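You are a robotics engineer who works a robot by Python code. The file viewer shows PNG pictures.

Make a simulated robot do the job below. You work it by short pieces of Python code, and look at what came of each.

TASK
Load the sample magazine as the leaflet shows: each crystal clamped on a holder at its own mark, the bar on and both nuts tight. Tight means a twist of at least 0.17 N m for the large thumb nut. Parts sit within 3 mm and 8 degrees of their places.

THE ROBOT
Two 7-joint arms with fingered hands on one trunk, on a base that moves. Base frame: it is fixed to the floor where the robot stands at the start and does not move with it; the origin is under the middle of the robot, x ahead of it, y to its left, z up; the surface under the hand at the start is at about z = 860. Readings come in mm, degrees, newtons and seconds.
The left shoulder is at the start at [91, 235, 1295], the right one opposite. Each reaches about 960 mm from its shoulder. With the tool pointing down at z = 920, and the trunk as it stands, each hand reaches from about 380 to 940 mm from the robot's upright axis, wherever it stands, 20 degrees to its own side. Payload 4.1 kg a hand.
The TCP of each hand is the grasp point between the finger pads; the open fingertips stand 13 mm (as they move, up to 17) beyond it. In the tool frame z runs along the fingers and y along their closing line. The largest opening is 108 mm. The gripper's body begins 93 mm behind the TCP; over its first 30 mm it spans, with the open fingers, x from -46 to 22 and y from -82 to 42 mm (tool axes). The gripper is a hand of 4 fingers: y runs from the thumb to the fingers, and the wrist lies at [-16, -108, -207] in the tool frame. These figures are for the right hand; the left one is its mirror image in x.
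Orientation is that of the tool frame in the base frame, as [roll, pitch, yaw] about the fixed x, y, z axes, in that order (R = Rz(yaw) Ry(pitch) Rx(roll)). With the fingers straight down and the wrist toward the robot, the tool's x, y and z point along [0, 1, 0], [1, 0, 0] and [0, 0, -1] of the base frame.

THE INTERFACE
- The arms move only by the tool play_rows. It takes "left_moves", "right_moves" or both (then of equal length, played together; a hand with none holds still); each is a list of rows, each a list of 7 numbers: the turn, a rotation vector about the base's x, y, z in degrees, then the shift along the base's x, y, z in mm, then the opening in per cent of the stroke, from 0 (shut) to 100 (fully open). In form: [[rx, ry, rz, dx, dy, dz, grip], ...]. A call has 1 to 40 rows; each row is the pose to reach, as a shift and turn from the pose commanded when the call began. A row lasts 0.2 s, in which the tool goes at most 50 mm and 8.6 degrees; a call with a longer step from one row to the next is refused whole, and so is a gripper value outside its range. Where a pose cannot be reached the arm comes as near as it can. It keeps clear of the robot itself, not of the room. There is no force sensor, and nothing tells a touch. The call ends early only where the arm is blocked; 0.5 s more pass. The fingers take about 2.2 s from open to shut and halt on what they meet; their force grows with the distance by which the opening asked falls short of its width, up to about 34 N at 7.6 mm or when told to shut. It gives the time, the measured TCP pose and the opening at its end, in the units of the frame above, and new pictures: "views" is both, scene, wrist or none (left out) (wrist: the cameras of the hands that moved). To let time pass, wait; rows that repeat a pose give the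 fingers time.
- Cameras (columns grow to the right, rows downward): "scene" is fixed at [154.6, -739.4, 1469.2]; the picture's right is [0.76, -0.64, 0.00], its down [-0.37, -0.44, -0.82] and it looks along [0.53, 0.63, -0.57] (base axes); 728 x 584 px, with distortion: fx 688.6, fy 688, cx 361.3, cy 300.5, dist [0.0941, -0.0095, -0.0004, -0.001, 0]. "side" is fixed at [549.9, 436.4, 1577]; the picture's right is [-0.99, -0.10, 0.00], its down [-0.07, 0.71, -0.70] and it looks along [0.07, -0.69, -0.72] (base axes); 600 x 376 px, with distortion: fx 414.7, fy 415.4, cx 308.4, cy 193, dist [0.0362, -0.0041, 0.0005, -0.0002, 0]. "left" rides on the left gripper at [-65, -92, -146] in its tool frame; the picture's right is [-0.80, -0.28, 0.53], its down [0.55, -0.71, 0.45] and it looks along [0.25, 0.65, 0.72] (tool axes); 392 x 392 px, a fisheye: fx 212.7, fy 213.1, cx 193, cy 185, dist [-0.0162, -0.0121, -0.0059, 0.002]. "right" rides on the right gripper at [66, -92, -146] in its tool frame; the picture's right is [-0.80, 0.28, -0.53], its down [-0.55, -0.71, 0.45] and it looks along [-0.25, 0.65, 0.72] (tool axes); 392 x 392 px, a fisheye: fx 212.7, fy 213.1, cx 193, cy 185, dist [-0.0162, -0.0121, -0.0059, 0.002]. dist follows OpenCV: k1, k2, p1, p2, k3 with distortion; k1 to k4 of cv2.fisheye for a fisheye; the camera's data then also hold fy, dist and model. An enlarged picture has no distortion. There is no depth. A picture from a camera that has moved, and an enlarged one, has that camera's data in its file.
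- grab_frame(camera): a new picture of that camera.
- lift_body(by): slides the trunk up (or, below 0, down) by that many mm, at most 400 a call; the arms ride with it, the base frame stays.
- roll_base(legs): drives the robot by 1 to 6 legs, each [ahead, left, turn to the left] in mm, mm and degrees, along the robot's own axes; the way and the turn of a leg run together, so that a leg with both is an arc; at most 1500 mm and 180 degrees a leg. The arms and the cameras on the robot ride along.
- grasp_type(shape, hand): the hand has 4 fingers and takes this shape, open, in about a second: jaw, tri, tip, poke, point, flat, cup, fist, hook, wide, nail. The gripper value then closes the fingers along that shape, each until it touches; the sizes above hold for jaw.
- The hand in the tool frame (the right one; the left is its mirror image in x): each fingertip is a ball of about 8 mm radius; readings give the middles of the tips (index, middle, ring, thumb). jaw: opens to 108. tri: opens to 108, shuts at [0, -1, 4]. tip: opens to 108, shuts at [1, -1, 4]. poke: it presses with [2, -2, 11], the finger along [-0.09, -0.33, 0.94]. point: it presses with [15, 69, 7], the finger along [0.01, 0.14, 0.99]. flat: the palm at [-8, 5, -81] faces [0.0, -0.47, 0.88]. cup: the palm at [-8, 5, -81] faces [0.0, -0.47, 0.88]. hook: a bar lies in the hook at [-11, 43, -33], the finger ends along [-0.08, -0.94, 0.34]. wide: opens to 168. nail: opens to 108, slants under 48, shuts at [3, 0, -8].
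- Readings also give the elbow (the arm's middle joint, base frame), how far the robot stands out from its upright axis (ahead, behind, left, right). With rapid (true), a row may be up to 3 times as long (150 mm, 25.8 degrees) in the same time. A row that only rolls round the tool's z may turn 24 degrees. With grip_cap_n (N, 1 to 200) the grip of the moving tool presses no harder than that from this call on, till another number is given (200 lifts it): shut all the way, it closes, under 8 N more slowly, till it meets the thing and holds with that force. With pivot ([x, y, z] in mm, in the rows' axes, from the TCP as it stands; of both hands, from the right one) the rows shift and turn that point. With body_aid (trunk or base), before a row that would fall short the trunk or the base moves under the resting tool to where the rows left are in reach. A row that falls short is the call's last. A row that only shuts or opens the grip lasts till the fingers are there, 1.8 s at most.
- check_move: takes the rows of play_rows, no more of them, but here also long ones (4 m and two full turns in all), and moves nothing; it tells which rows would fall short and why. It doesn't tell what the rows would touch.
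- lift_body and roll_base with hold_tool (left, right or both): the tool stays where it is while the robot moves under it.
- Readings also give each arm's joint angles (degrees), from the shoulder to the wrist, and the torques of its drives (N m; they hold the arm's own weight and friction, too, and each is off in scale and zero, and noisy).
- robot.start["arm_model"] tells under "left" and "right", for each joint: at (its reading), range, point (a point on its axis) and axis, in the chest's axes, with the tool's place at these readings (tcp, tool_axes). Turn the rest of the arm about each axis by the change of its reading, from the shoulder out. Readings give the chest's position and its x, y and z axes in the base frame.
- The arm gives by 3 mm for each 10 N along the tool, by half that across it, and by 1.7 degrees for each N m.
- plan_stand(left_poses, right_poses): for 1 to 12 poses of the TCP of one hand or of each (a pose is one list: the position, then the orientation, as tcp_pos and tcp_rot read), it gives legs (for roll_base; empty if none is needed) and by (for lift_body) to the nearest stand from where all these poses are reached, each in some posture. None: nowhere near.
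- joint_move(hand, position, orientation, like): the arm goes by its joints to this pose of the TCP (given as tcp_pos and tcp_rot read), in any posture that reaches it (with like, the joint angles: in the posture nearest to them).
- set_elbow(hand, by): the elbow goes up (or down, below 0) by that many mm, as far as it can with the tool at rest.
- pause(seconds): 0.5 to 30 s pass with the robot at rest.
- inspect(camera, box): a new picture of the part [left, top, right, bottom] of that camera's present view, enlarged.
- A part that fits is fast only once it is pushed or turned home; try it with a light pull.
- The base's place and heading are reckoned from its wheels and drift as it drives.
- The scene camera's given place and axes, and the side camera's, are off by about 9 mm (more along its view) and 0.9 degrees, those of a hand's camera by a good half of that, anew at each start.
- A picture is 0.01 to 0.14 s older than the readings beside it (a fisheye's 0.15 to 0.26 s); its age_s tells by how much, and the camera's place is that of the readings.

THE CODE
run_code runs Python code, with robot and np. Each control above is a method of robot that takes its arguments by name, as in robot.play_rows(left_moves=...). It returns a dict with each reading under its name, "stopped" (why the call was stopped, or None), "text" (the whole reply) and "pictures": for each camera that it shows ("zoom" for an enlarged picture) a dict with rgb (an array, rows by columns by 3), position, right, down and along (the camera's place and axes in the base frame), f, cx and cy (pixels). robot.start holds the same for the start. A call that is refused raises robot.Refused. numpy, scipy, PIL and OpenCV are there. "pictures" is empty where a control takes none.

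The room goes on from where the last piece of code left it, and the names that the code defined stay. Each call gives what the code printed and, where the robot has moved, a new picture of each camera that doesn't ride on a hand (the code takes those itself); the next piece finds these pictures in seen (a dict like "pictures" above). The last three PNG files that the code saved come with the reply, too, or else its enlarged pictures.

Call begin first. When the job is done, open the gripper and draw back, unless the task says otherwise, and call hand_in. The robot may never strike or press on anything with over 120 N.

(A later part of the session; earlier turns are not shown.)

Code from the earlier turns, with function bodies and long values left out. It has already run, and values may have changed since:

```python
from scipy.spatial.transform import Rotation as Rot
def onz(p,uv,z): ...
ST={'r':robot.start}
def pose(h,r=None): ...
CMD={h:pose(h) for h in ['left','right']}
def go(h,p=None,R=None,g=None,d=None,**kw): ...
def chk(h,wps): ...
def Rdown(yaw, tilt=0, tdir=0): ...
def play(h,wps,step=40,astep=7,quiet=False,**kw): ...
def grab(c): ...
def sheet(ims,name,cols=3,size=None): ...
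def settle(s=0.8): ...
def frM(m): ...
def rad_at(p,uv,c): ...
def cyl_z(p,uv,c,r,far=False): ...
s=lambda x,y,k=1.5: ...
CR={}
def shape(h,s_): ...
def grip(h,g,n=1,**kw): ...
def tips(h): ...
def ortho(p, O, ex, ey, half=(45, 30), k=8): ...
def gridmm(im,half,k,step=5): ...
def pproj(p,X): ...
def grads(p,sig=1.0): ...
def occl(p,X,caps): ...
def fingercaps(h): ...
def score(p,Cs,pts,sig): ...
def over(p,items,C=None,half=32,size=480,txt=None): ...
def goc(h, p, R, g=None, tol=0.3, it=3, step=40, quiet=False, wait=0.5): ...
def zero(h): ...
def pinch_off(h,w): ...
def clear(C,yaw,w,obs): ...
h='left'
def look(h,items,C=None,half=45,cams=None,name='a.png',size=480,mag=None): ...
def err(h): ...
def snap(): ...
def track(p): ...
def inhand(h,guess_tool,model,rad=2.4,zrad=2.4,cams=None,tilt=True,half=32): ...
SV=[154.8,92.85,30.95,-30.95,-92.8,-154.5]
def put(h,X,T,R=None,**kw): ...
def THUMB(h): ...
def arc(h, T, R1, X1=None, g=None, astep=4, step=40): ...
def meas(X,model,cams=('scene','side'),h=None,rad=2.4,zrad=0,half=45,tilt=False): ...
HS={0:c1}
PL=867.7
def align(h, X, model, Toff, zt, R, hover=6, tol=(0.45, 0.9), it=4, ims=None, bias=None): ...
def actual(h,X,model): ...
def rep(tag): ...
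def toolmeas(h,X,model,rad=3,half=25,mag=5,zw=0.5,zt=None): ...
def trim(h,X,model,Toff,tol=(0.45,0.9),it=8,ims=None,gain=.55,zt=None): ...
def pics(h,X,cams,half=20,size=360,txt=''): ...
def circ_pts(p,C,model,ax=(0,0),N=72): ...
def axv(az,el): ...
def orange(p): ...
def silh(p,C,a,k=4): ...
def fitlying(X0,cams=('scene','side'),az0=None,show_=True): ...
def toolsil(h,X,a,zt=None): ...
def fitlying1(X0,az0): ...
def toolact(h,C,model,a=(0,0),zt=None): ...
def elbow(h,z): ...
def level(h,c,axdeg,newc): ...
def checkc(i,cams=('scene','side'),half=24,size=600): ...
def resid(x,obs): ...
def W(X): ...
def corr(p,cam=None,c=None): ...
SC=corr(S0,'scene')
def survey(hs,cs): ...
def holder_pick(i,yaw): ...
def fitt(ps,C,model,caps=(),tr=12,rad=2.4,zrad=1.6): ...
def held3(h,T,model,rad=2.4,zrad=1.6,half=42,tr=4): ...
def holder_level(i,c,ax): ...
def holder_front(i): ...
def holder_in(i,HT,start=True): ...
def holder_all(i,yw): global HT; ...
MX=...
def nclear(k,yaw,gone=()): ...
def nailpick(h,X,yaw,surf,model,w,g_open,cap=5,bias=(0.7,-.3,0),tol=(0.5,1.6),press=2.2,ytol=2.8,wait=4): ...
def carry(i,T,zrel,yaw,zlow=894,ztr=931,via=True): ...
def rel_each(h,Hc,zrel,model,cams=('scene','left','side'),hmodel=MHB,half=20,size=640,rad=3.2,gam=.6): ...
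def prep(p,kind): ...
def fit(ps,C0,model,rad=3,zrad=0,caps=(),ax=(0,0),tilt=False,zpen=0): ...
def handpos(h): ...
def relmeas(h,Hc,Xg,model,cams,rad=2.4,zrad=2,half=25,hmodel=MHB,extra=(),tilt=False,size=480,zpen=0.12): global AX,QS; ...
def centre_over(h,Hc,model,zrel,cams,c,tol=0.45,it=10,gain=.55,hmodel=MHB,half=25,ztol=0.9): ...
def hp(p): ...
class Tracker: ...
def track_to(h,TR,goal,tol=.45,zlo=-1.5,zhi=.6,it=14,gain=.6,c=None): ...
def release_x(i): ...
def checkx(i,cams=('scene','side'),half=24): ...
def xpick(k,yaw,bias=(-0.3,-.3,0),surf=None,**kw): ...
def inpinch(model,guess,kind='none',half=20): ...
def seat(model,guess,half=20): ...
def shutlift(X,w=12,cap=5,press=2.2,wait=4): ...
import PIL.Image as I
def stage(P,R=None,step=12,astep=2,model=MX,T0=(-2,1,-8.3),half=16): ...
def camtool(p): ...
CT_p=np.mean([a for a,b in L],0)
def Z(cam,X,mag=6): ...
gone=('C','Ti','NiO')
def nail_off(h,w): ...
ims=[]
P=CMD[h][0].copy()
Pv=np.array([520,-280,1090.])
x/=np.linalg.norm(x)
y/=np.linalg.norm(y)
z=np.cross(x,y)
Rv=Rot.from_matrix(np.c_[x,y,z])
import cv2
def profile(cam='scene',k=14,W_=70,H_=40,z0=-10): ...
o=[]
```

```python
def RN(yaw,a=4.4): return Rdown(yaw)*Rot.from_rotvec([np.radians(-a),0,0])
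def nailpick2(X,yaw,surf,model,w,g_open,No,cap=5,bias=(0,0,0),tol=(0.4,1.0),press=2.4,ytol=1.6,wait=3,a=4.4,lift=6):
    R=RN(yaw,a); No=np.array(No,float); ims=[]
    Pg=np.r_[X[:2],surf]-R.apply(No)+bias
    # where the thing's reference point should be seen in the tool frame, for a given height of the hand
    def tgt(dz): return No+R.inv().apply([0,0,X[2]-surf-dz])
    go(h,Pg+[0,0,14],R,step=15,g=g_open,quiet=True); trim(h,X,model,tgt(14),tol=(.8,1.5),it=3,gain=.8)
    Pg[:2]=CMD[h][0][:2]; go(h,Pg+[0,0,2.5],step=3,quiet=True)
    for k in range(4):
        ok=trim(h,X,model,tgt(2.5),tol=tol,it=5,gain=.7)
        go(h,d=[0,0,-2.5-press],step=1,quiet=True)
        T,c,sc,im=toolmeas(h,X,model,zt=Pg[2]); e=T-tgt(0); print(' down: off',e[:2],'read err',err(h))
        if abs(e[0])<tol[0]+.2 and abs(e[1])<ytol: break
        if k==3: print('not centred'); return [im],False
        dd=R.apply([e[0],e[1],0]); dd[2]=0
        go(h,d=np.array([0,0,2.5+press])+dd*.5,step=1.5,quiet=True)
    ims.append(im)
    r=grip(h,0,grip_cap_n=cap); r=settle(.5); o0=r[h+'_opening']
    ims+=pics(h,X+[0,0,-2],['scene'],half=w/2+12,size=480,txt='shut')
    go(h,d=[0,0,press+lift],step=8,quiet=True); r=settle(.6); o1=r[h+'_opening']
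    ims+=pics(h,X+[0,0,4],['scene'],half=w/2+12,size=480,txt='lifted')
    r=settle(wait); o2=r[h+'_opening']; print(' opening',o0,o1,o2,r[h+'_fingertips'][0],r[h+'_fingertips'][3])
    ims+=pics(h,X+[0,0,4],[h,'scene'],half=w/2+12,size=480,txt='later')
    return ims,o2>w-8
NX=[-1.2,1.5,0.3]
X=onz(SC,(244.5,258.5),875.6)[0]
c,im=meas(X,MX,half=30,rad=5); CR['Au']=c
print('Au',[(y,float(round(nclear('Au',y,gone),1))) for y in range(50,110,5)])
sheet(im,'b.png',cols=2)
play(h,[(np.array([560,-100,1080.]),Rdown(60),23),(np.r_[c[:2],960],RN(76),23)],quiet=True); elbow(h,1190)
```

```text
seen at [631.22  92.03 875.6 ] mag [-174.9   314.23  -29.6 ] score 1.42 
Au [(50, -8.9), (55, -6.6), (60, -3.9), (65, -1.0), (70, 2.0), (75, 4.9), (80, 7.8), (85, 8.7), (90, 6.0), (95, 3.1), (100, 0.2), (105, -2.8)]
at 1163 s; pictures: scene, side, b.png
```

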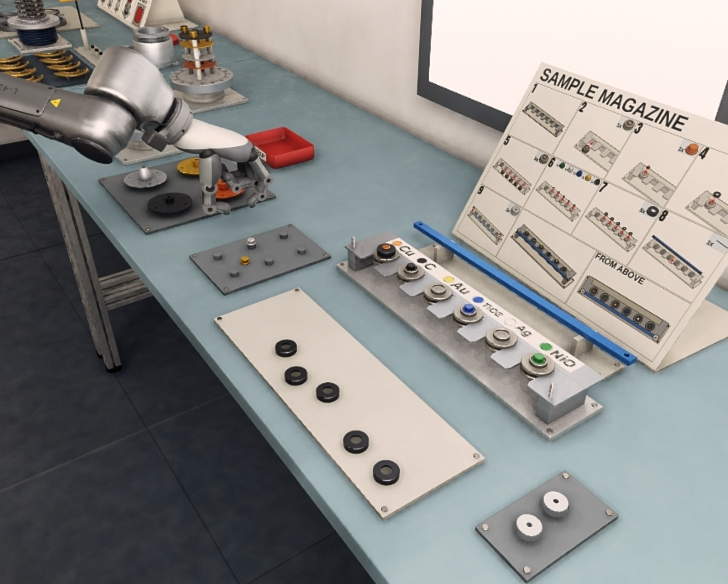

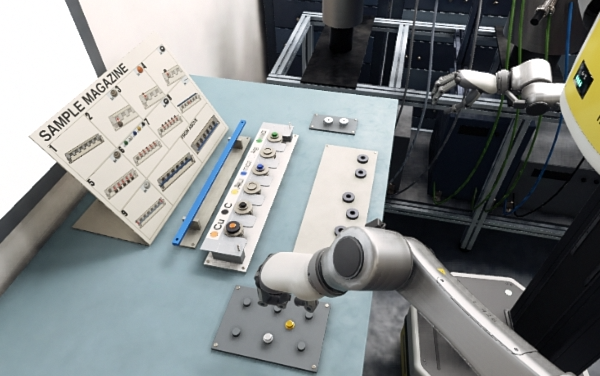

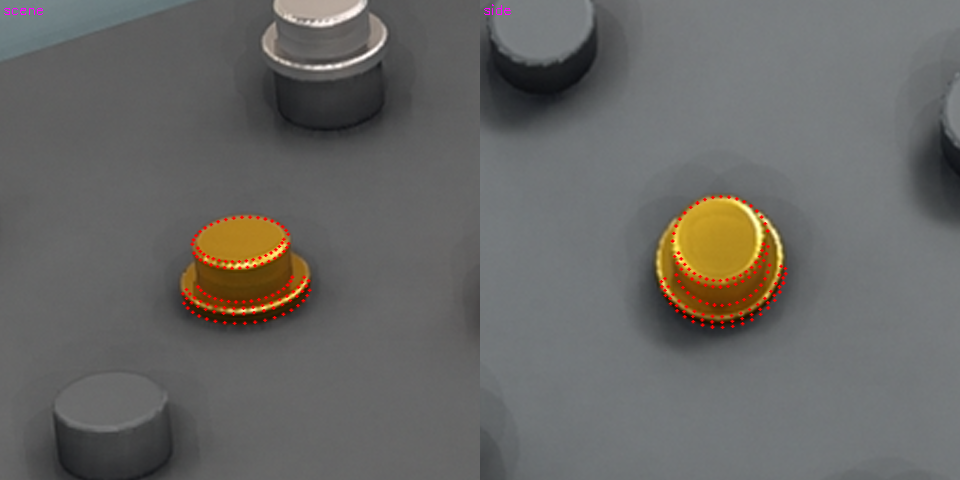

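```python
go(h,np.r_[CR['Au'][:2],915],RN(81),step=15,quiet=True)
ims,ok=nailpick2(CR['Au'],81,PL,MX,12,23,NX)
print(ok)
T,im=seat(MX,[-1.2,1,-7.6]); sheet(ims+[im],'a.png',cols=3)
```

```text
trim 0 off in tool [ 1.33 -0.09] score 1.38 read err [ 0.89  0.44 -1.68]
  trim 1 off in tool [ 1.39 -0.6 ] score 1.40 read err [ 1.1  -0.62  0.12]
  trim 2 off in tool [ 0.94 -0.1 ] score 1.42 read err [ 0.9  -0.29 -0.34]
  trim 0 off in tool [ 0.24 -0.47] score 1.39 read err [ 0.   -0.69  2.82]
 down: off [ 0.13 -0.18] read err [0.5  0.01 2.32]
 opening 8.7 8.3 8.3 [-2.7, 11.3, -8.1] [-1.6, -12.2, -8.7]
True
 sits in tool at [-1.44  3.01 -7.46] score 1.54
at 1177 s; pictures: scene, side, a.png
```

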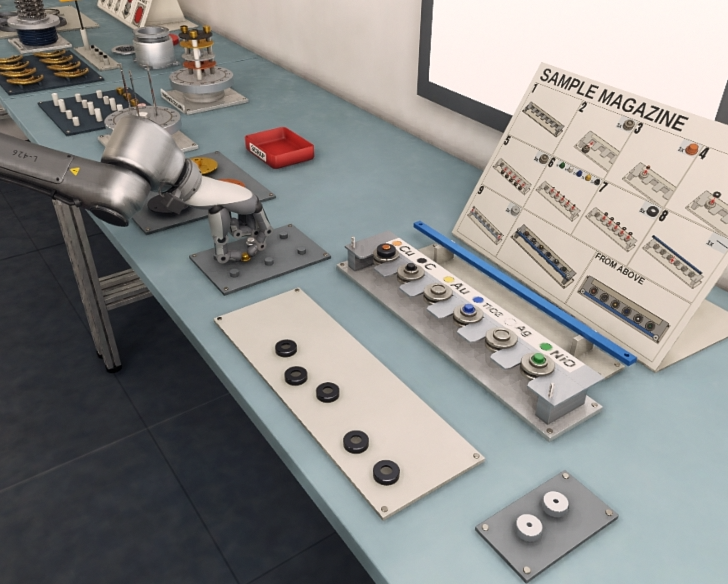

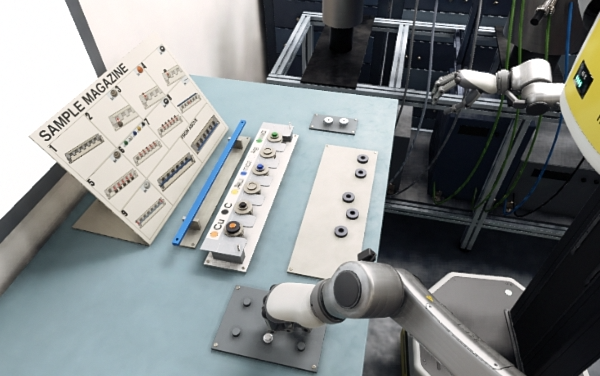

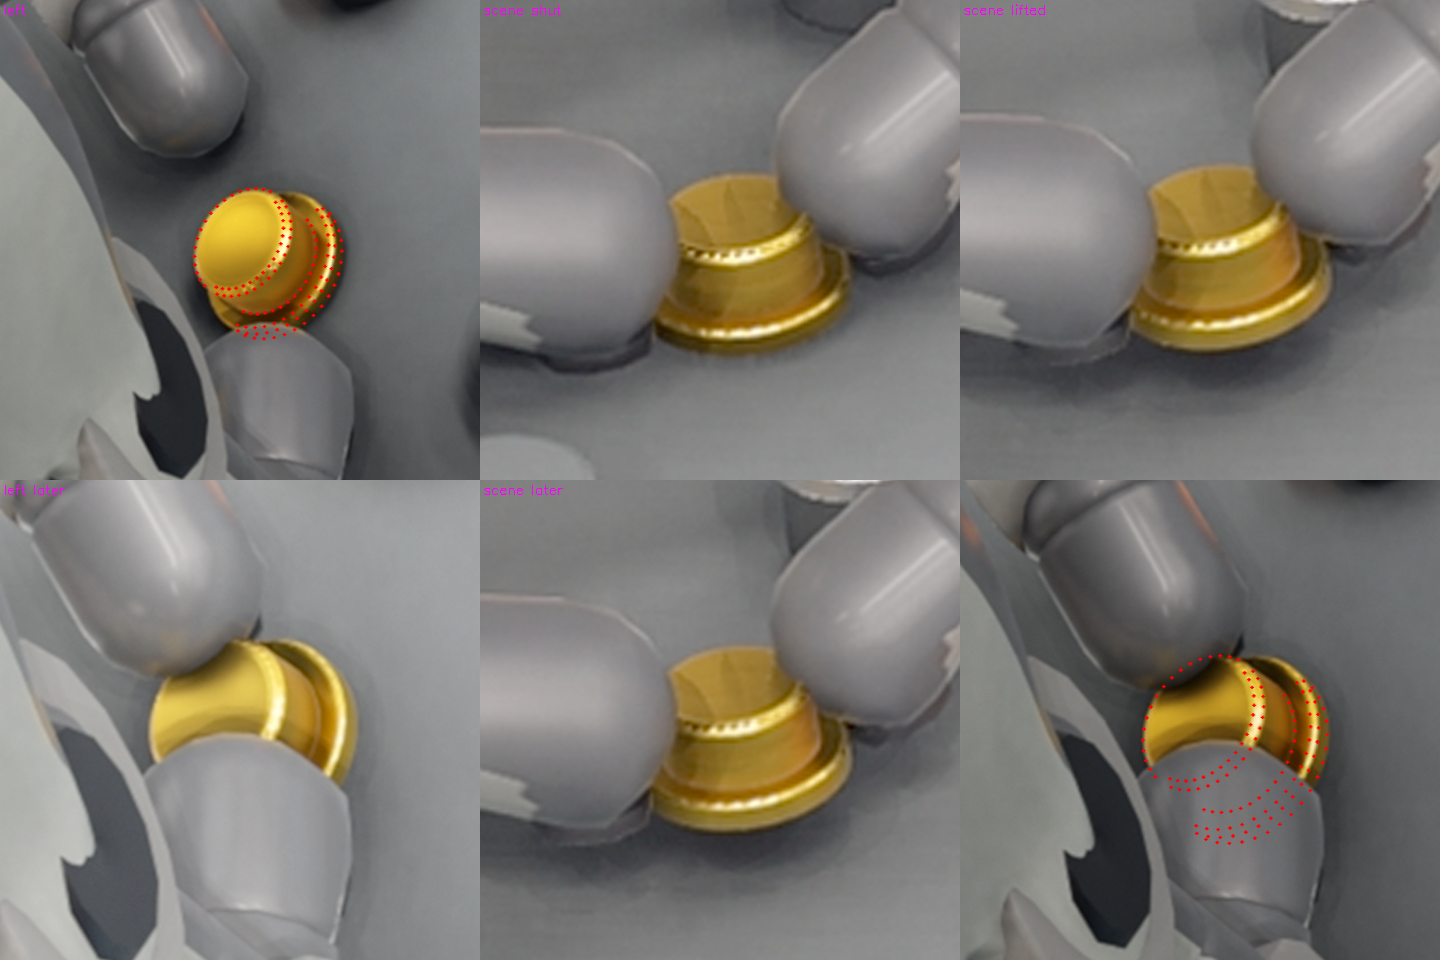

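```python
P=CMD[h][0].copy(); ims=[]; T0=(-1.2,1,-7.6)
for dz in (3,-1,3,-1):
    stage(P+[0,0,dz],step=4,T0=T0); ims+=pics(h,CMD[h][0]+[0,0,4],['scene'],half=16,size=480)
sheet(ims,'a.png',cols=4,size=360)
```

```text
sits in tool at [-1.44  3.02 -7.45] score 1.60
   open 8.3 [-2.7, 11.3, -8.1] [-1.6, -12.2, -8.7]
 sits in tool at [-1.45  3.   -7.46] score 1.56
   open 8.3 [-2.7, 11.3, -8.1] [-1.6, -12.2, -8.7]
 sits in tool at [-5.82 -2.42 -7.82] score 1.48
   open 0.0 [-2.9, 6.8, -7.7] [-1.8, -6.1, -8.4]
Traceback (most recent call last):
  File "code133", line 3, in <module>
    stage(P+[0,0,dz],step=4,T0=T0); ims+=pics(h,CMD[h][0]+[0,0,4],['scene'],half=16,size=480)
    ~~~~~^^^^^^^^^^^^^^^^^^^^^^^^^
  File "code115", line 4, in stage
    if r[h+'_opening']<5: raise RuntimeError('lost')
                          ^^^^^^^^^^^^^^^^^^^^^^^^^^
RuntimeError: lost
at 1180 s; pictures: scene, side, 2655_zoom.png, 2656_zoom.png, 2660_zoom.png
```

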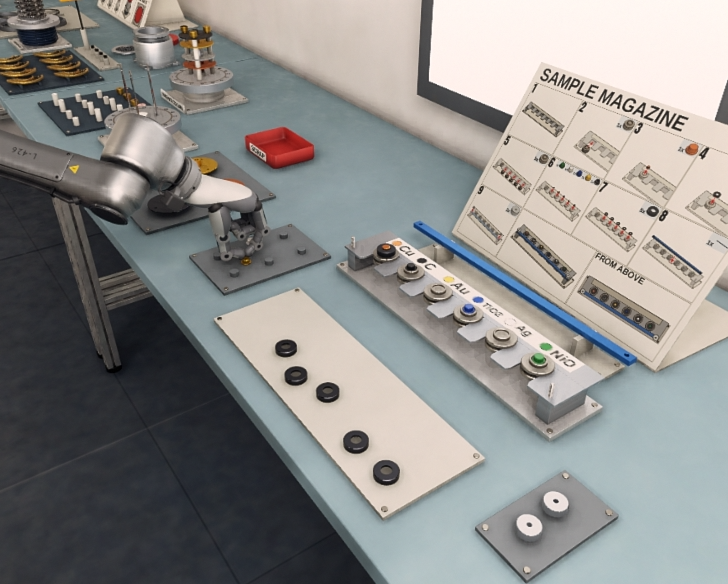

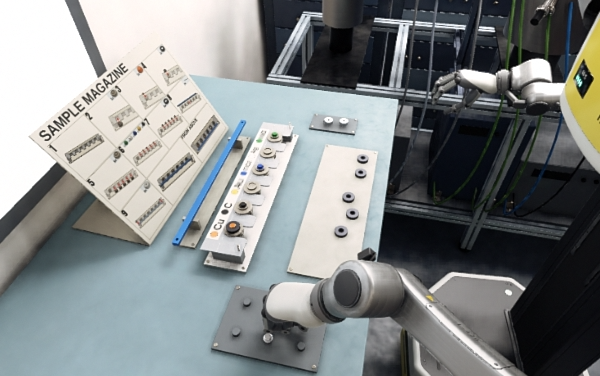

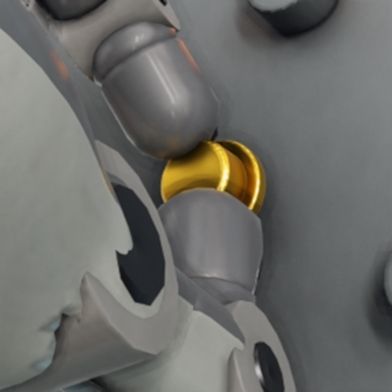

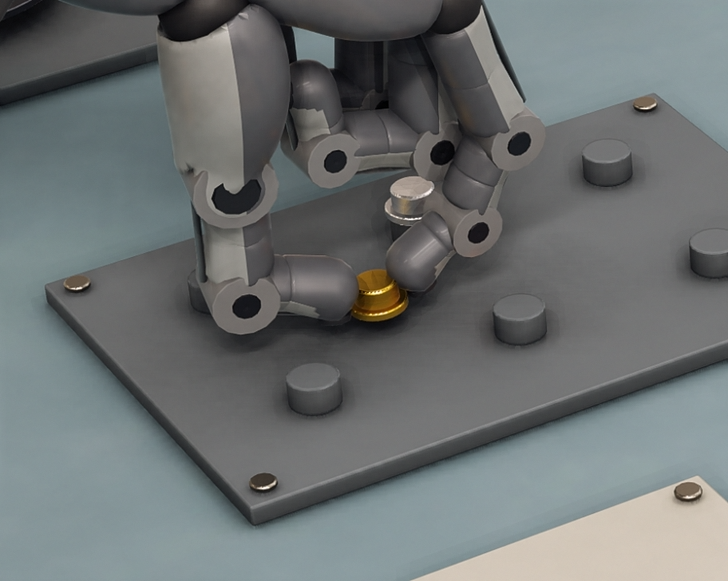

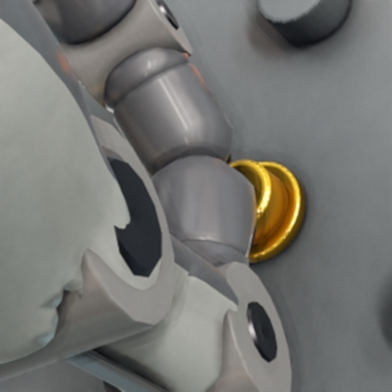

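```python
go(h,d=[0,0,6],step=3,quiet=True); grip(h,23); go(h,d=[0,0,25],step=10,quiet=True); settle(.5)
c,im=meas(CR['Au'],MX,cams=('scene',),half=30,rad=7); CR['Au']=c
print('Au',[(y,float(round(nclear('Au',y,gone),1))) for y in range(60,100,5)])
def zread():
    P,Q=pose(h); p=grab(h); return (P[2]+(np.array(p['position'])-Q.apply(CT_p))[2])/2
def headpick(X,yaw,base,No=(-1.4,1.8,0.3),hz=3.9,cap=5,a=4.4,g_open=20,tol=(.35,.8),lift=4.5,wait=3):
    R=RN(yaw,a); No=np.array(No,float); ims=[]
    Pg=np.r_[X[:2],base+hz]-R.apply(No)
    def tgt(dz): return No+R.inv().apply([0,0,X[2]-base-hz-dz])
    go(h,Pg+[0,0,12],R,step=15,g=g_open,quiet=True); trim(h,X,MX,tgt(12),tol=(.8,1.5),it=3,gain=.8)
    go(h,np.r_[CMD[h][0][:2],Pg[2]+.4],step=2,quiet=True)
    zs=[]
    for k in range(10):
        settle(.5); z=zread(); zs.append(z-CMD[h][0][2]); z=CMD[h][0][2]+np.mean(zs[-3:])
        T,c,sc,im=toolmeas(h,X,MX,zt=z); e=T-tgt(z-Pg[2]); ez=Pg[2]-z; print('  off',e[:2],'z',round(-ez,2),round(sc,2))
        if abs(e[0])<tol[0] and abs(e[1])<tol[1] and abs(ez)<.6 and k>0: break
        if k==9: print('not centred'); return [im],False
        dd=R.apply([e[0],e[1],0])*.7; dd[2]=ez*.6 if abs(ez)>.4 else 0
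        go(h,d=dd,step=1.5,quiet=True)
    ims.append(im)
    r=grip(h,0,grip_cap_n=cap); r=settle(.5); o0=r[h+'_opening']
    ims+=pics(h,X+[0,0,-1],['scene'],half=18,size=480,txt='shut')
    go(h,d=[0,0,lift],step=3,quiet=True); r=settle(.6); o1=r[h+'_opening']
    ims+=pics(h,X+[0,0,2],['scene'],half=18,size=480,txt='lifted')
    r=settle(wait); o2=r[h+'_opening']; print(' opening',o0,o1,o2,r[h+'_fingertips'][0],r[h+'_fingertips'][3])
    ims+=pics(h,X+[0,0,2],[h,'scene'],half=18,size=480,txt='later')
    return ims,o2>3
sheet(im,'b.png')
```

```text
seen at [631.86  89.92 875.6 ] mag [-174.02  312.2   -29.6 ] score 1.51 
Au [(60, -5.7), (65, -2.8), (70, 0.2), (75, 3.1), (80, 5.8), (85, 6.7), (90, 3.9), (95, 1.0)]
at 1184 s; pictures: scene, side, b.png
```

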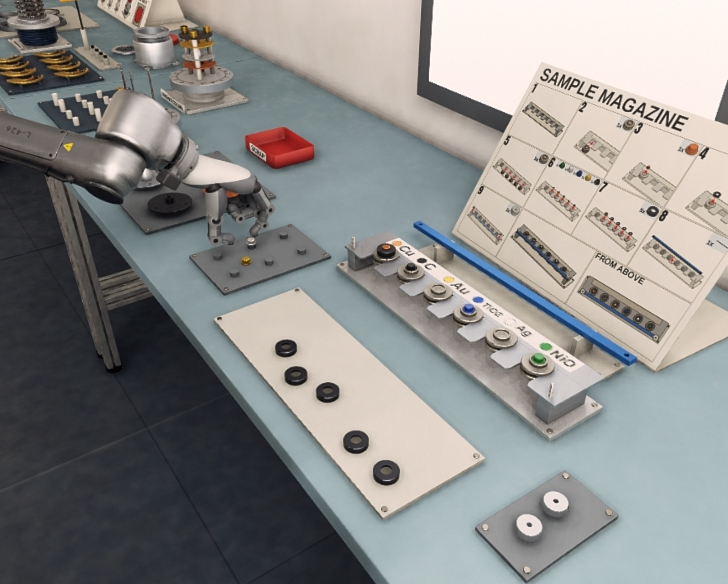

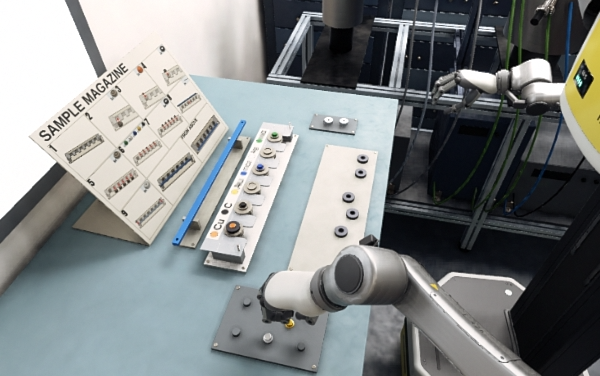

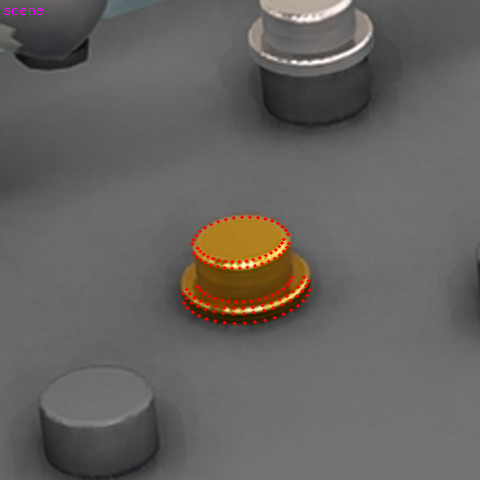

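```python
ims,ok=headpick(CR['Au'],82,PL)
print(ok)
T,im=seat(MX,[-1.4,1.5,-3.3]); sheet(ims+[im],'a.png',cols=3)
```

```text
trim 0 off in tool [ 3.4  -0.16] score 1.53 read err [-1.25 -0.86  0.54]
  trim 1 off in tool [-0.44 -0.38] score 1.48 read err [0.39 0.53 0.75]
  off [-0.11 -0.63] z 0.87 1.49
  off [0.42 0.3 ] z -0.17 1.47
  off [0.34 0.15] z -0.34 1.46
 opening 1.2 0.6 0.6 [-3.4, 9.2, -6.2] [-2.1, -10.6, -8.5]
False
 sits in tool at [-1.22  2.   -3.26] score 1.56
at 1198 s; pictures: scene, side, a.png
```

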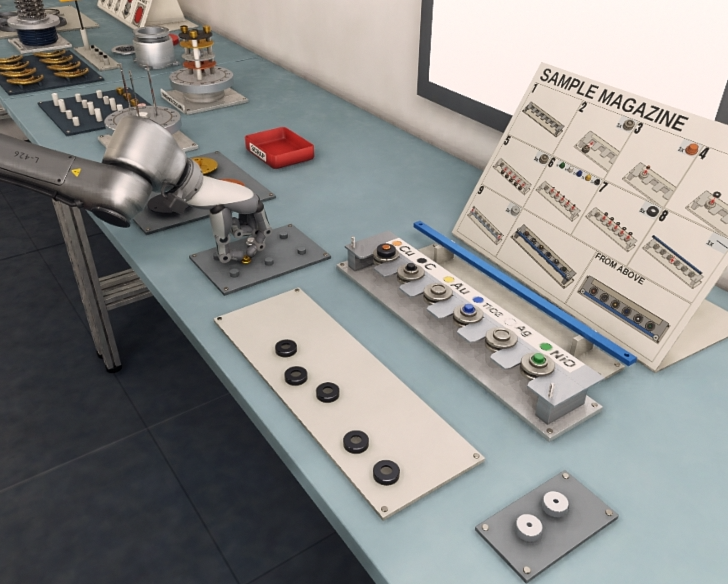

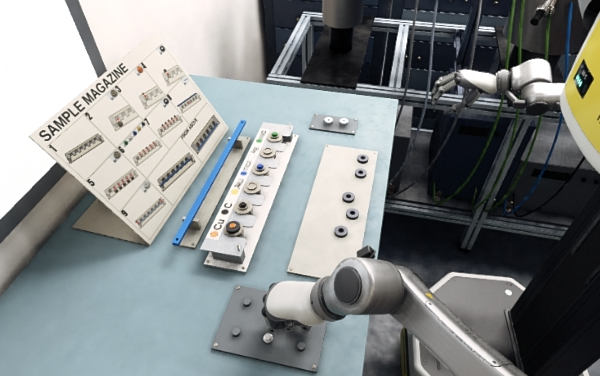

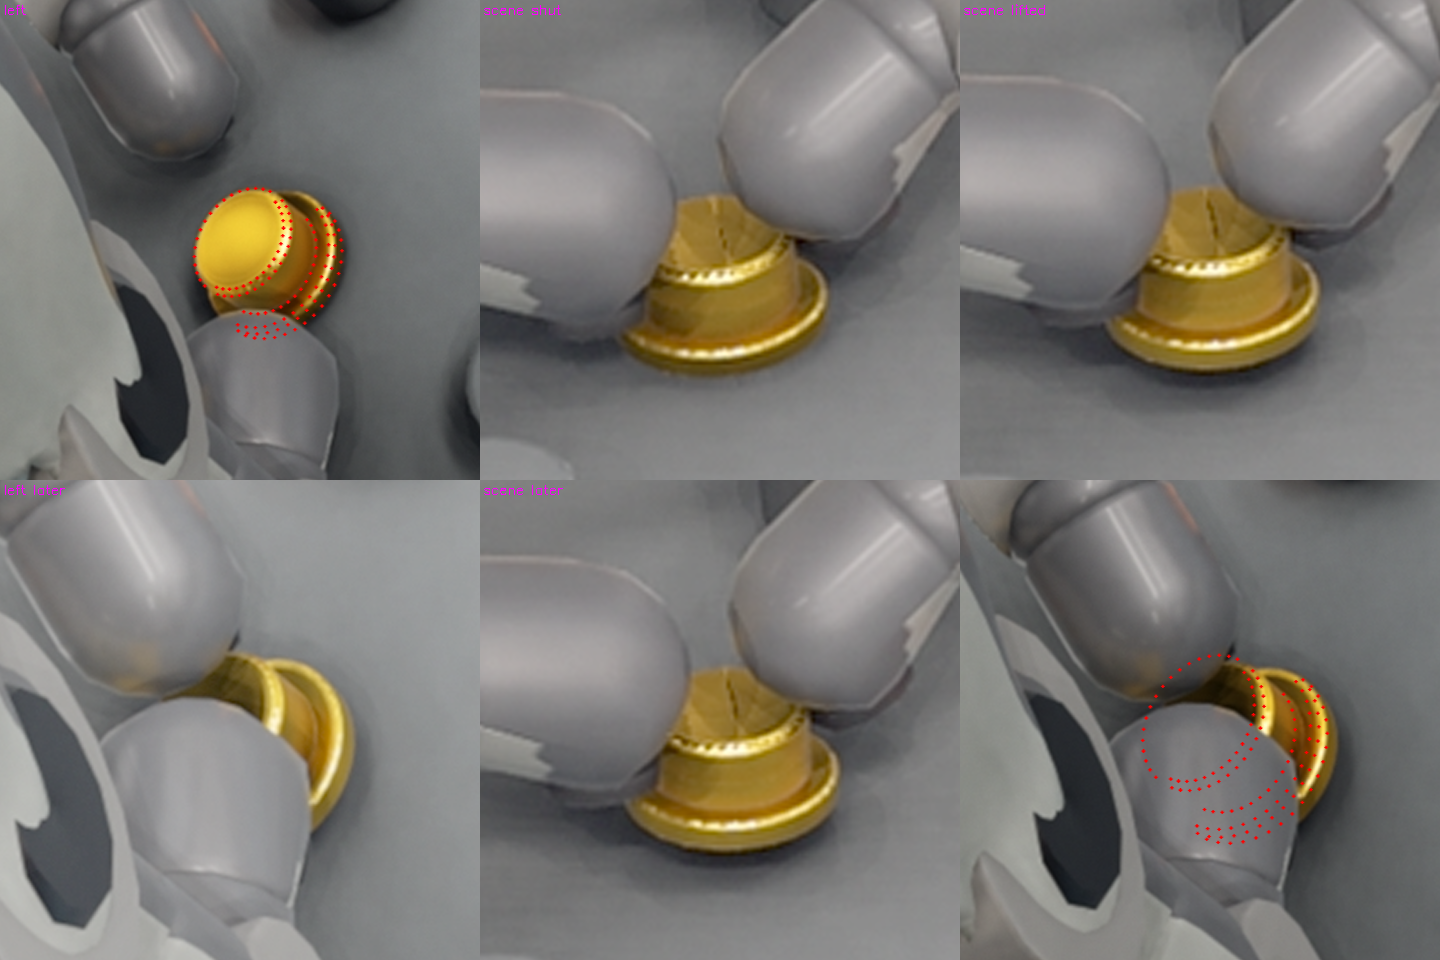

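```python
def gap(r=None):
    t=np.array((r or ST['r'])[h+'_fingertips']); return round(t[0,1]-t[3,1],1)
def stage(P,R=None,step=12,astep=2,T0=(-1.4,1.5,-3.3),half=16,mingap=16,model=MX):
    go(h,P,R,step=step,astep=astep,quiet=True); r=settle(.5)
    T,im=seat(model,list(T0),half=half); print('   gap',gap(),r[h+'_opening'],r['t'])
    if gap()<mingap: raise RuntimeError('lost')
    return im
P=CMD[h][0].copy(); ims=[]; im2=[]
for k,d in enumerate([(0,0,3),(0,0,0),(4,0,3),(0,0,0),(0,3,3),(0,0,0),(0,0,3),(0,0,1)]):
    im=stage(P+d,step=4); settle(.8)
    if k%2==0: ims.append(im); im2+=pics(h,CMD[h][0]+[0,0,1],['scene'],half=16,size=480)
sheet(ims+im2,'a.png',cols=4,size=360)
```

```text
sits in tool at [-1.21  2.   -3.26] score 1.53
   gap 19.8 0.6 1199.2
 sits in tool at [-1.84  1.53 -3.3 ] score 1.25
   gap 20.2 1.7 1201.0
 sits in tool at [-1.24  2.   -3.26] score 1.46
   gap 19.4 1.5 1203.2
 sits in tool at [-1.23  1.99 -3.26] score 1.46
   gap 19.4 1.5 1205.2
 sits in tool at [-1.24  1.99 -3.26] score 1.46
   gap 19.4 1.5 1207.3
 sits in tool at [-1.23  1.99 -3.26] score 1.46
   gap 19.4 1.5 1209.3
 sits in tool at [-1.23  1.99 -3.26] score 1.43
   gap 19.4 1.5 1211.1
 sits in tool at [-1.23  1.98 -3.26] score 1.43
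   gap 19.4 1.5 1212.9
at 1214 s; pictures: scene, side, a.png
```

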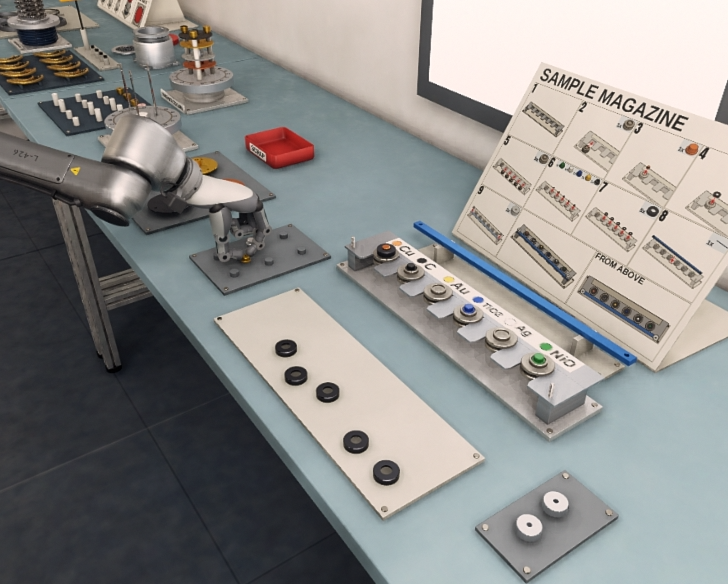

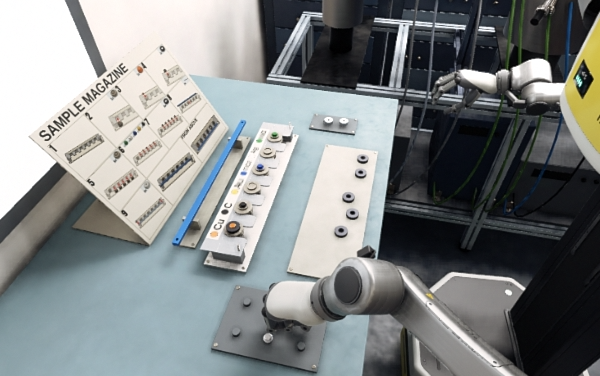

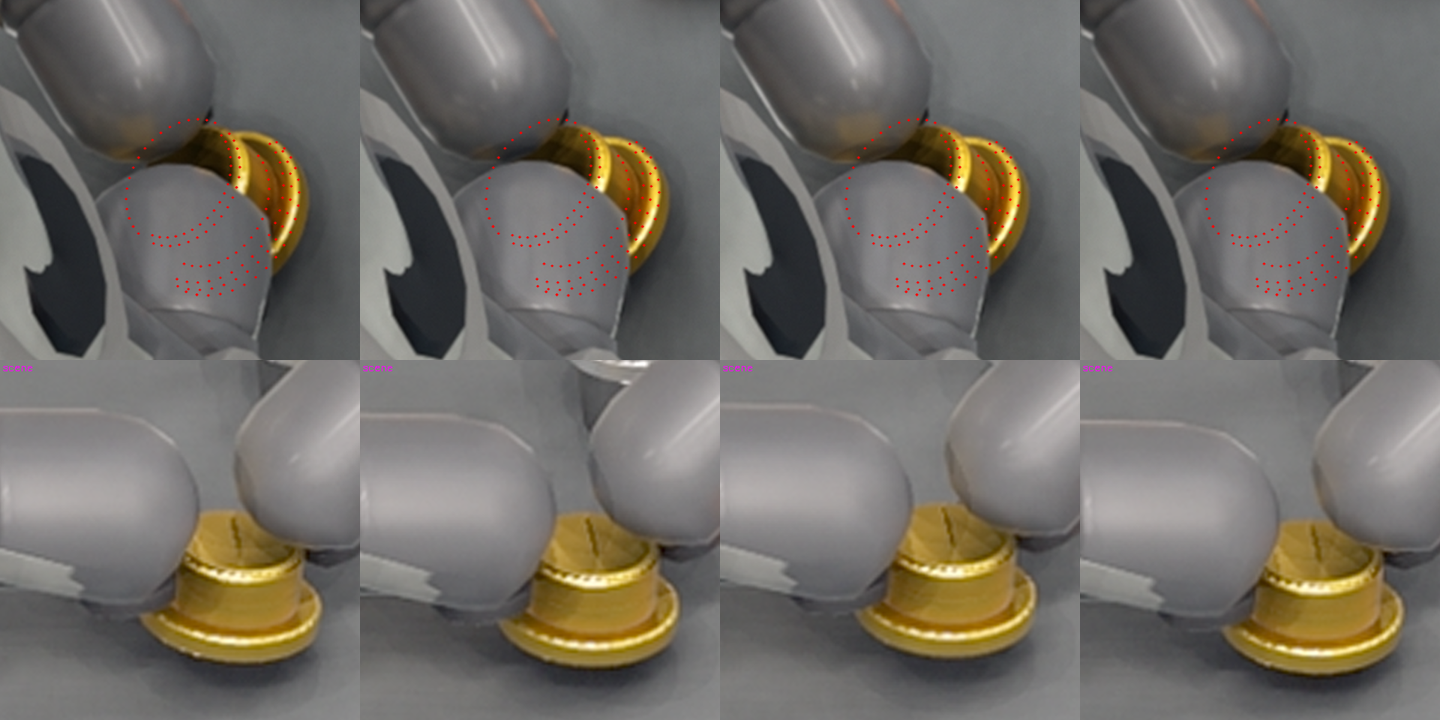

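```python
ims=[]
P=CMD[h][0].copy(); P[2]=885
ims.append(stage(P,step=4))
ims.append(stage([628,15,884],RN(76),step=10))
ims.append(stage(np.r_[frM([-160,150,0])[:2],879],RN(72),step=10))
ims.append(stage(np.r_[frM([-155,SV[2],0])[:2],879],RN(68),step=10))
TH=np.array([-1.6,1.8,-2.6])
i=2; Hc=HS[i]; R=RN(68); Ph=Hc+[0,0,13]-R.apply(TH)
play(h,[(np.r_[frM([-110,SV[i],0])[:2],934],R,0,8),(np.r_[Ph[:2],934],R,0,10),(Ph,R,0,3)],quiet=True); settle(.5); print(gap())
c,im=relmeas(h,Hc,Hc+[0,0,13],MX,['scene','left','side'],rad=3.6,zrad=1.6,half=20,zpen=.03,tilt=True)
sheet(im,'a.png')
```

```text
sits in tool at [-1.2   1.88 -3.27] score 1.43
   gap 19.4 1.5 1214.9
 sits in tool at [-1.64  1.   -3.34] score 1.30
   gap 19.5 1.1 1218.3
 sits in tool at [-1.99 -0.3  -3.44] score 1.21
   gap 19.5 1.1 1221.0
 sits in tool at [-1.66  1.   -3.34] score 1.15
   gap 19.5 1.1 1224.4
19.5
  rel [-1.36 -0.53 12.79] guess [ 0.  0. 13.] score 1.25 open 1.1 err [-0.12  0.28 -0.34] [ 2.38 -2.57]
at 1230 s; pictures: scene, side, a.png
```

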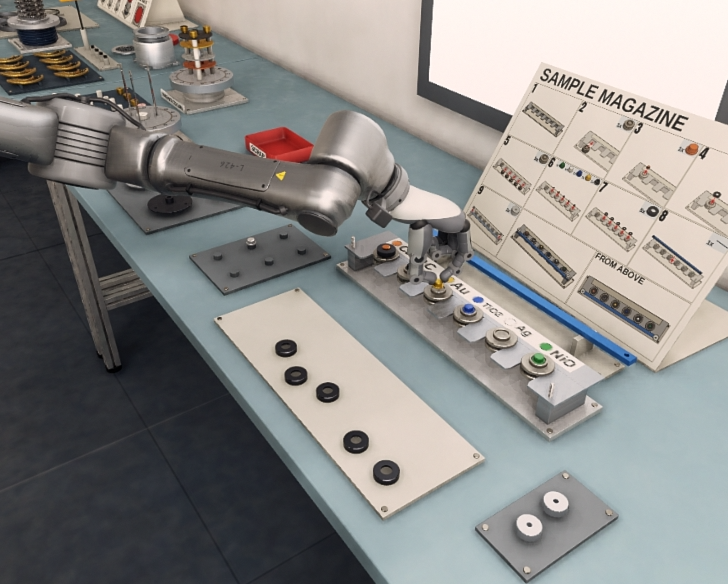

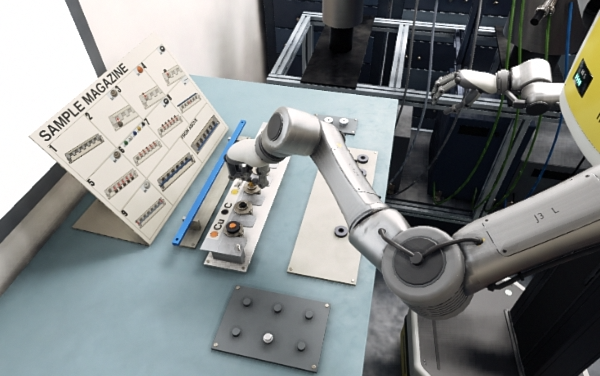

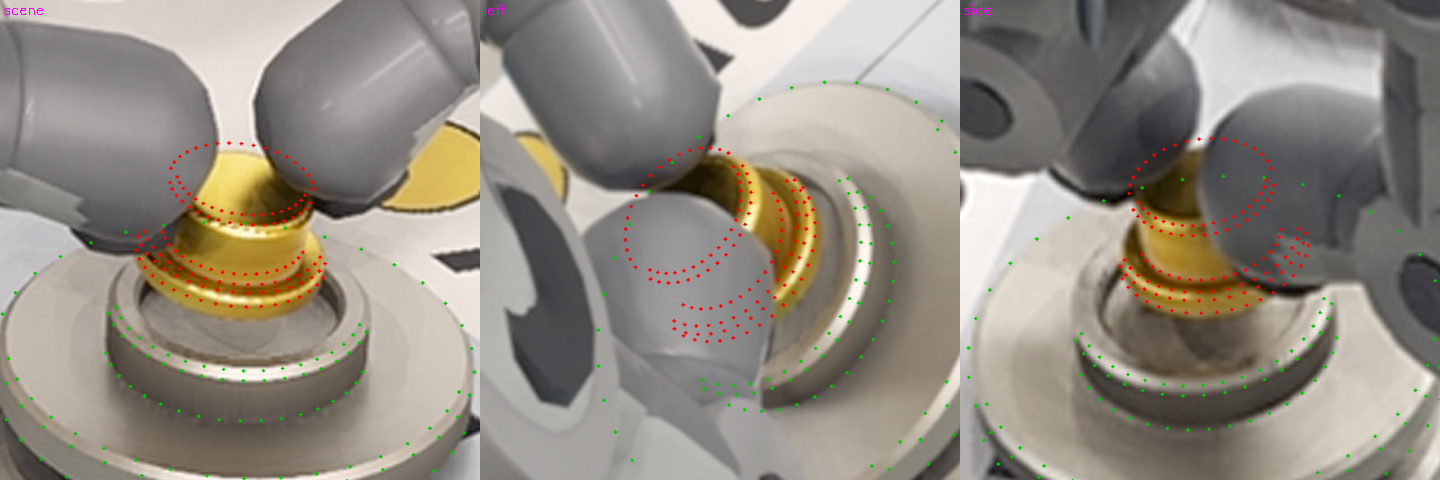

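```python
MXS=[(6,-0.3,'f',1),(5.6,0.1,'n',.3),(6,-0.5,'n',.3),(7.5,-5.4,'n',.3),(8,-5.9,'n',.3),(8,-7.3,'n',1)]
KIND='col'
c,im=relmeas(h,Hc,Hc+[-1.3,-.5,11.8],MXS,['scene','left','side'],rad=1.6,zrad=1.2,half=20,zpen=.0,tilt=True)
KIND='none'
sheet(im,'a.png')
```

```text
  rel [-1.24 -0.55 11.61] guess [-1.3 -0.5 11.8] score 1.40 open 1.1 err [-0.12  0.28 -0.34] [ 4.88 -4.32]
at 1230 s; pictures: a.png
```

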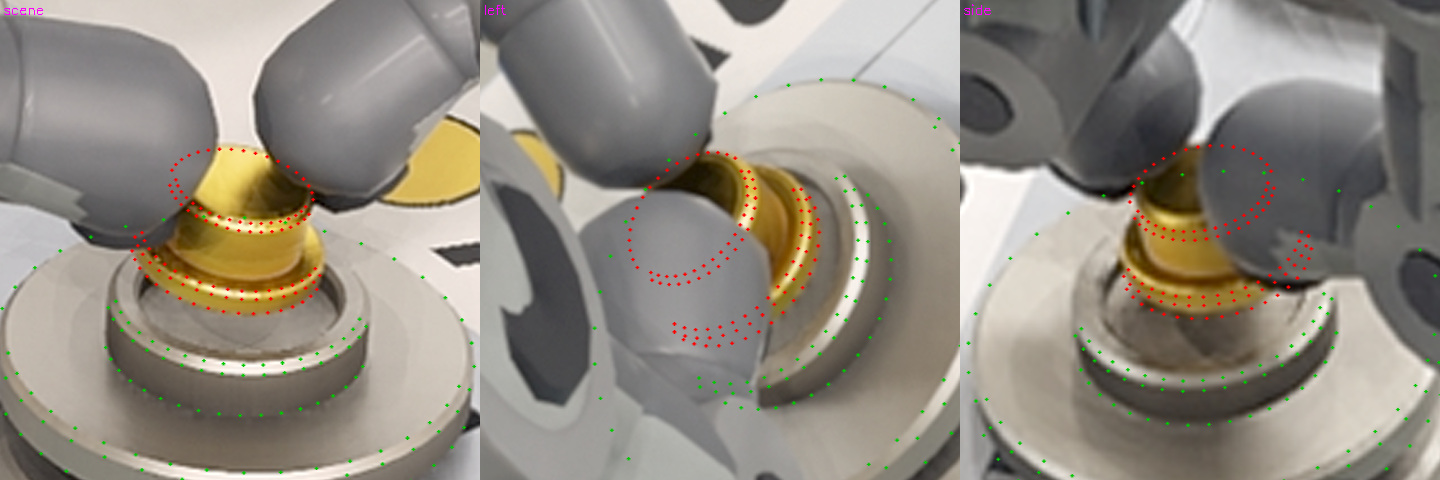

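```python
def tiltfit(qs,c,model,ax0=(0,0),rng=(-8,-4,0,4,8),rad=.8,zrad=.8):
    caps=fingercaps(h); res=[]
    for a in rng:
        for b in rng:
            ax=np.array(ax0)+np.radians([a,b]); cc,sc=fit(qs,c,model,rad=rad,zrad=zrad,caps=caps,ax=ax); res.append((sc,cc,ax))
    res.sort(key=lambda t:-t[0])
    for r_ in res[:4]: print('   ',round(r_[0],2),r_[1]-Hc,np.degrees(r_[2]))
    return fit(qs,res[0][1],model,rad=.4,zrad=.4,caps=caps,ax=res[0][2],tilt=True)
c,sc,ax=tiltfit(QS,c,MXS,ax0=AX); print(c-Hc,sc,np.degrees(ax))
sheet([over(p,[(c,MXS,ax)],C=c-[0,0,3],half=16,txt=p['cam']) for p in QS],'a.png')
```

```text
1.43 [-1.28 -0.45 11.48] [ 8.88 -4.32]
    1.43 [-1.55 -0.87 12.18] [ 4.88 -8.32]
    1.42 [-1.27 -0.52 11.61] [ 4.88 -4.32]
    1.41 [-1.21 -0.48 11.54] [ 8.88 -8.32]
[-1.34 -0.49 11.6 ] 1.4514085383943176 [ 6.78 -5.08]
at 1230 s; pictures: a.png
```

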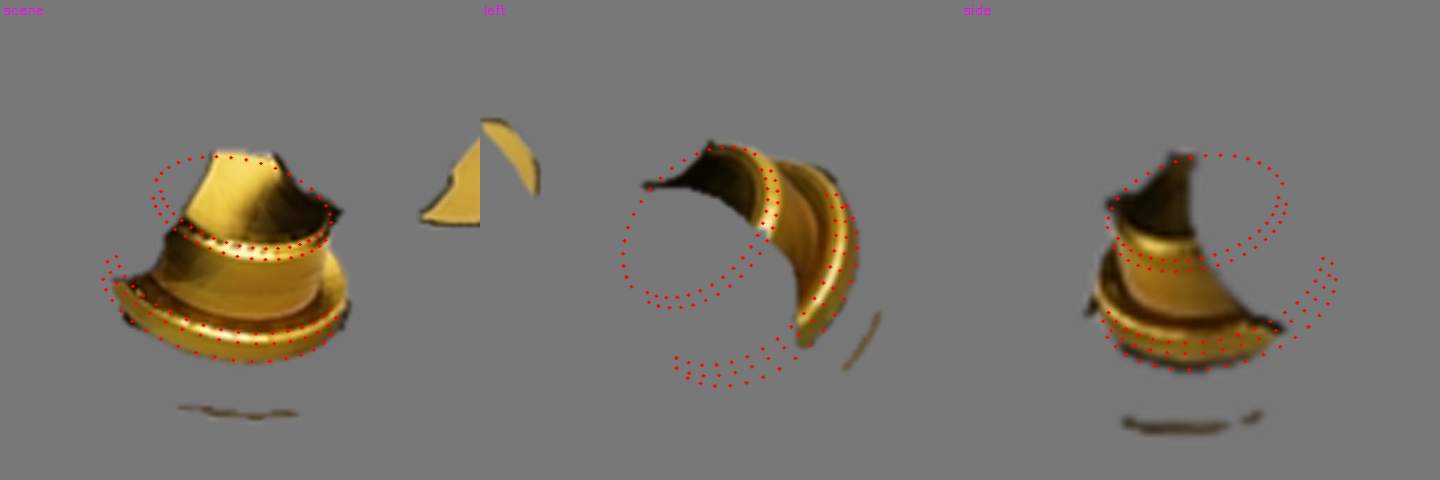

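```python
P0,R0=CMD[h]
level(h,c,[6.0,-6.5],Hc+[0,0,11])
KIND='col'
c,im=relmeas(h,Hc,Hc+[0,0,11],MXS,['scene','left','side'],rad=2.4,zrad=1.6,half=20,zpen=.02,tilt=True)
KIND='none'; print(gap())
sheet(im,'a.png')
```

```text
rel [ 1.13 -0.31 11.27] guess [ 0.  0. 11.] score 1.37 open 1.1 err [-0.01 -0.05 -0.72] [ 1.61 -1.62]
19.5
at 1232 s; pictures: scene, side, a.png
```

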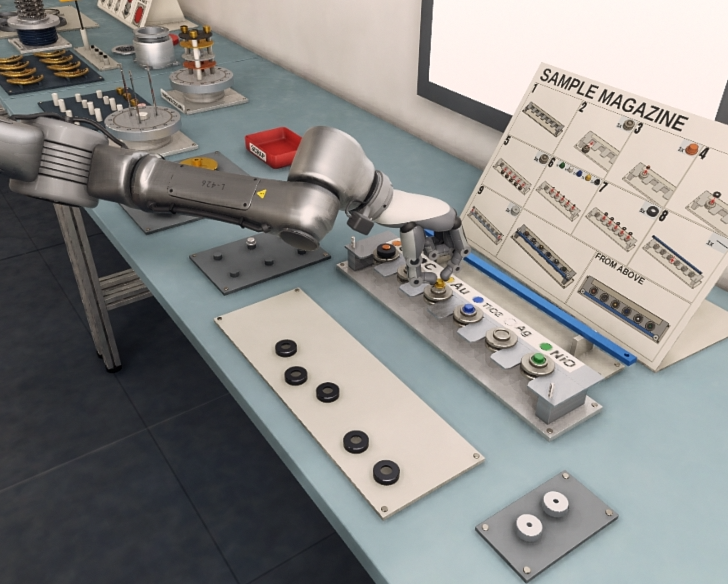

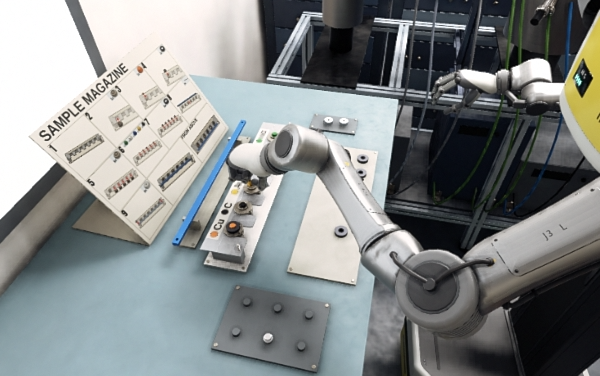

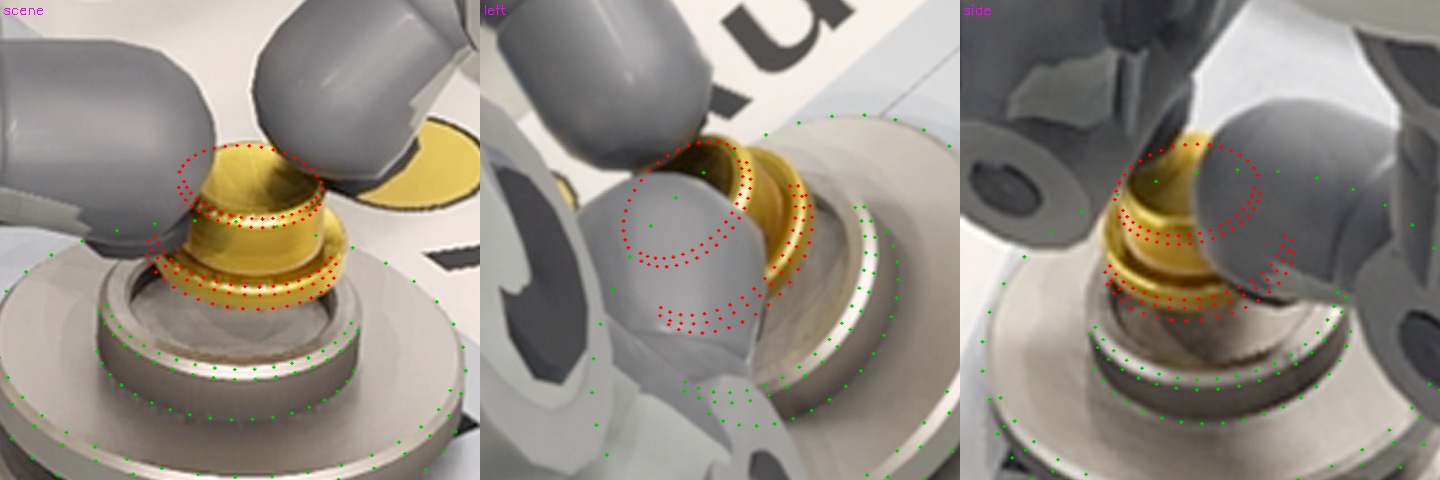

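```python
KIND='col'
c,im=relmeas(h,Hc,c+[-.4,-.4,.4],MXS,['scene','side'],rad=1.2,zrad=1.2,half=16,zpen=.0,tilt=True,size=640)
KIND='none'
c1,sc,ax=tiltfit(QS,c,MXS,ax0=AX); print(c1-Hc,sc,np.degrees(ax))
sheet(im,'a.png',cols=2)
```

```text
rel [ 1.21 -0.29 11.2 ] guess [ 0.73 -0.71 11.67] score 1.26 open 1.1 err [-0.01 -0.05 -0.72] [ 0.52 -0.15]
    1.26 [ 1.2 -0.3 11.2] [ 0.52 -0.15]
    1.23 [ 1.17 -0.24 11.25] [ 4.52 -4.15]
    1.23 [ 1.17 -0.3  11.37] [ 0.52 -4.15]
    1.23 [ 0.38 -1.14 12.31] [-7.48 -0.15]
[ 1.2 -0.3 11.2] 1.2620656788866662 [ 0.52 -0.15]
at 1232 s; pictures: a.png
```

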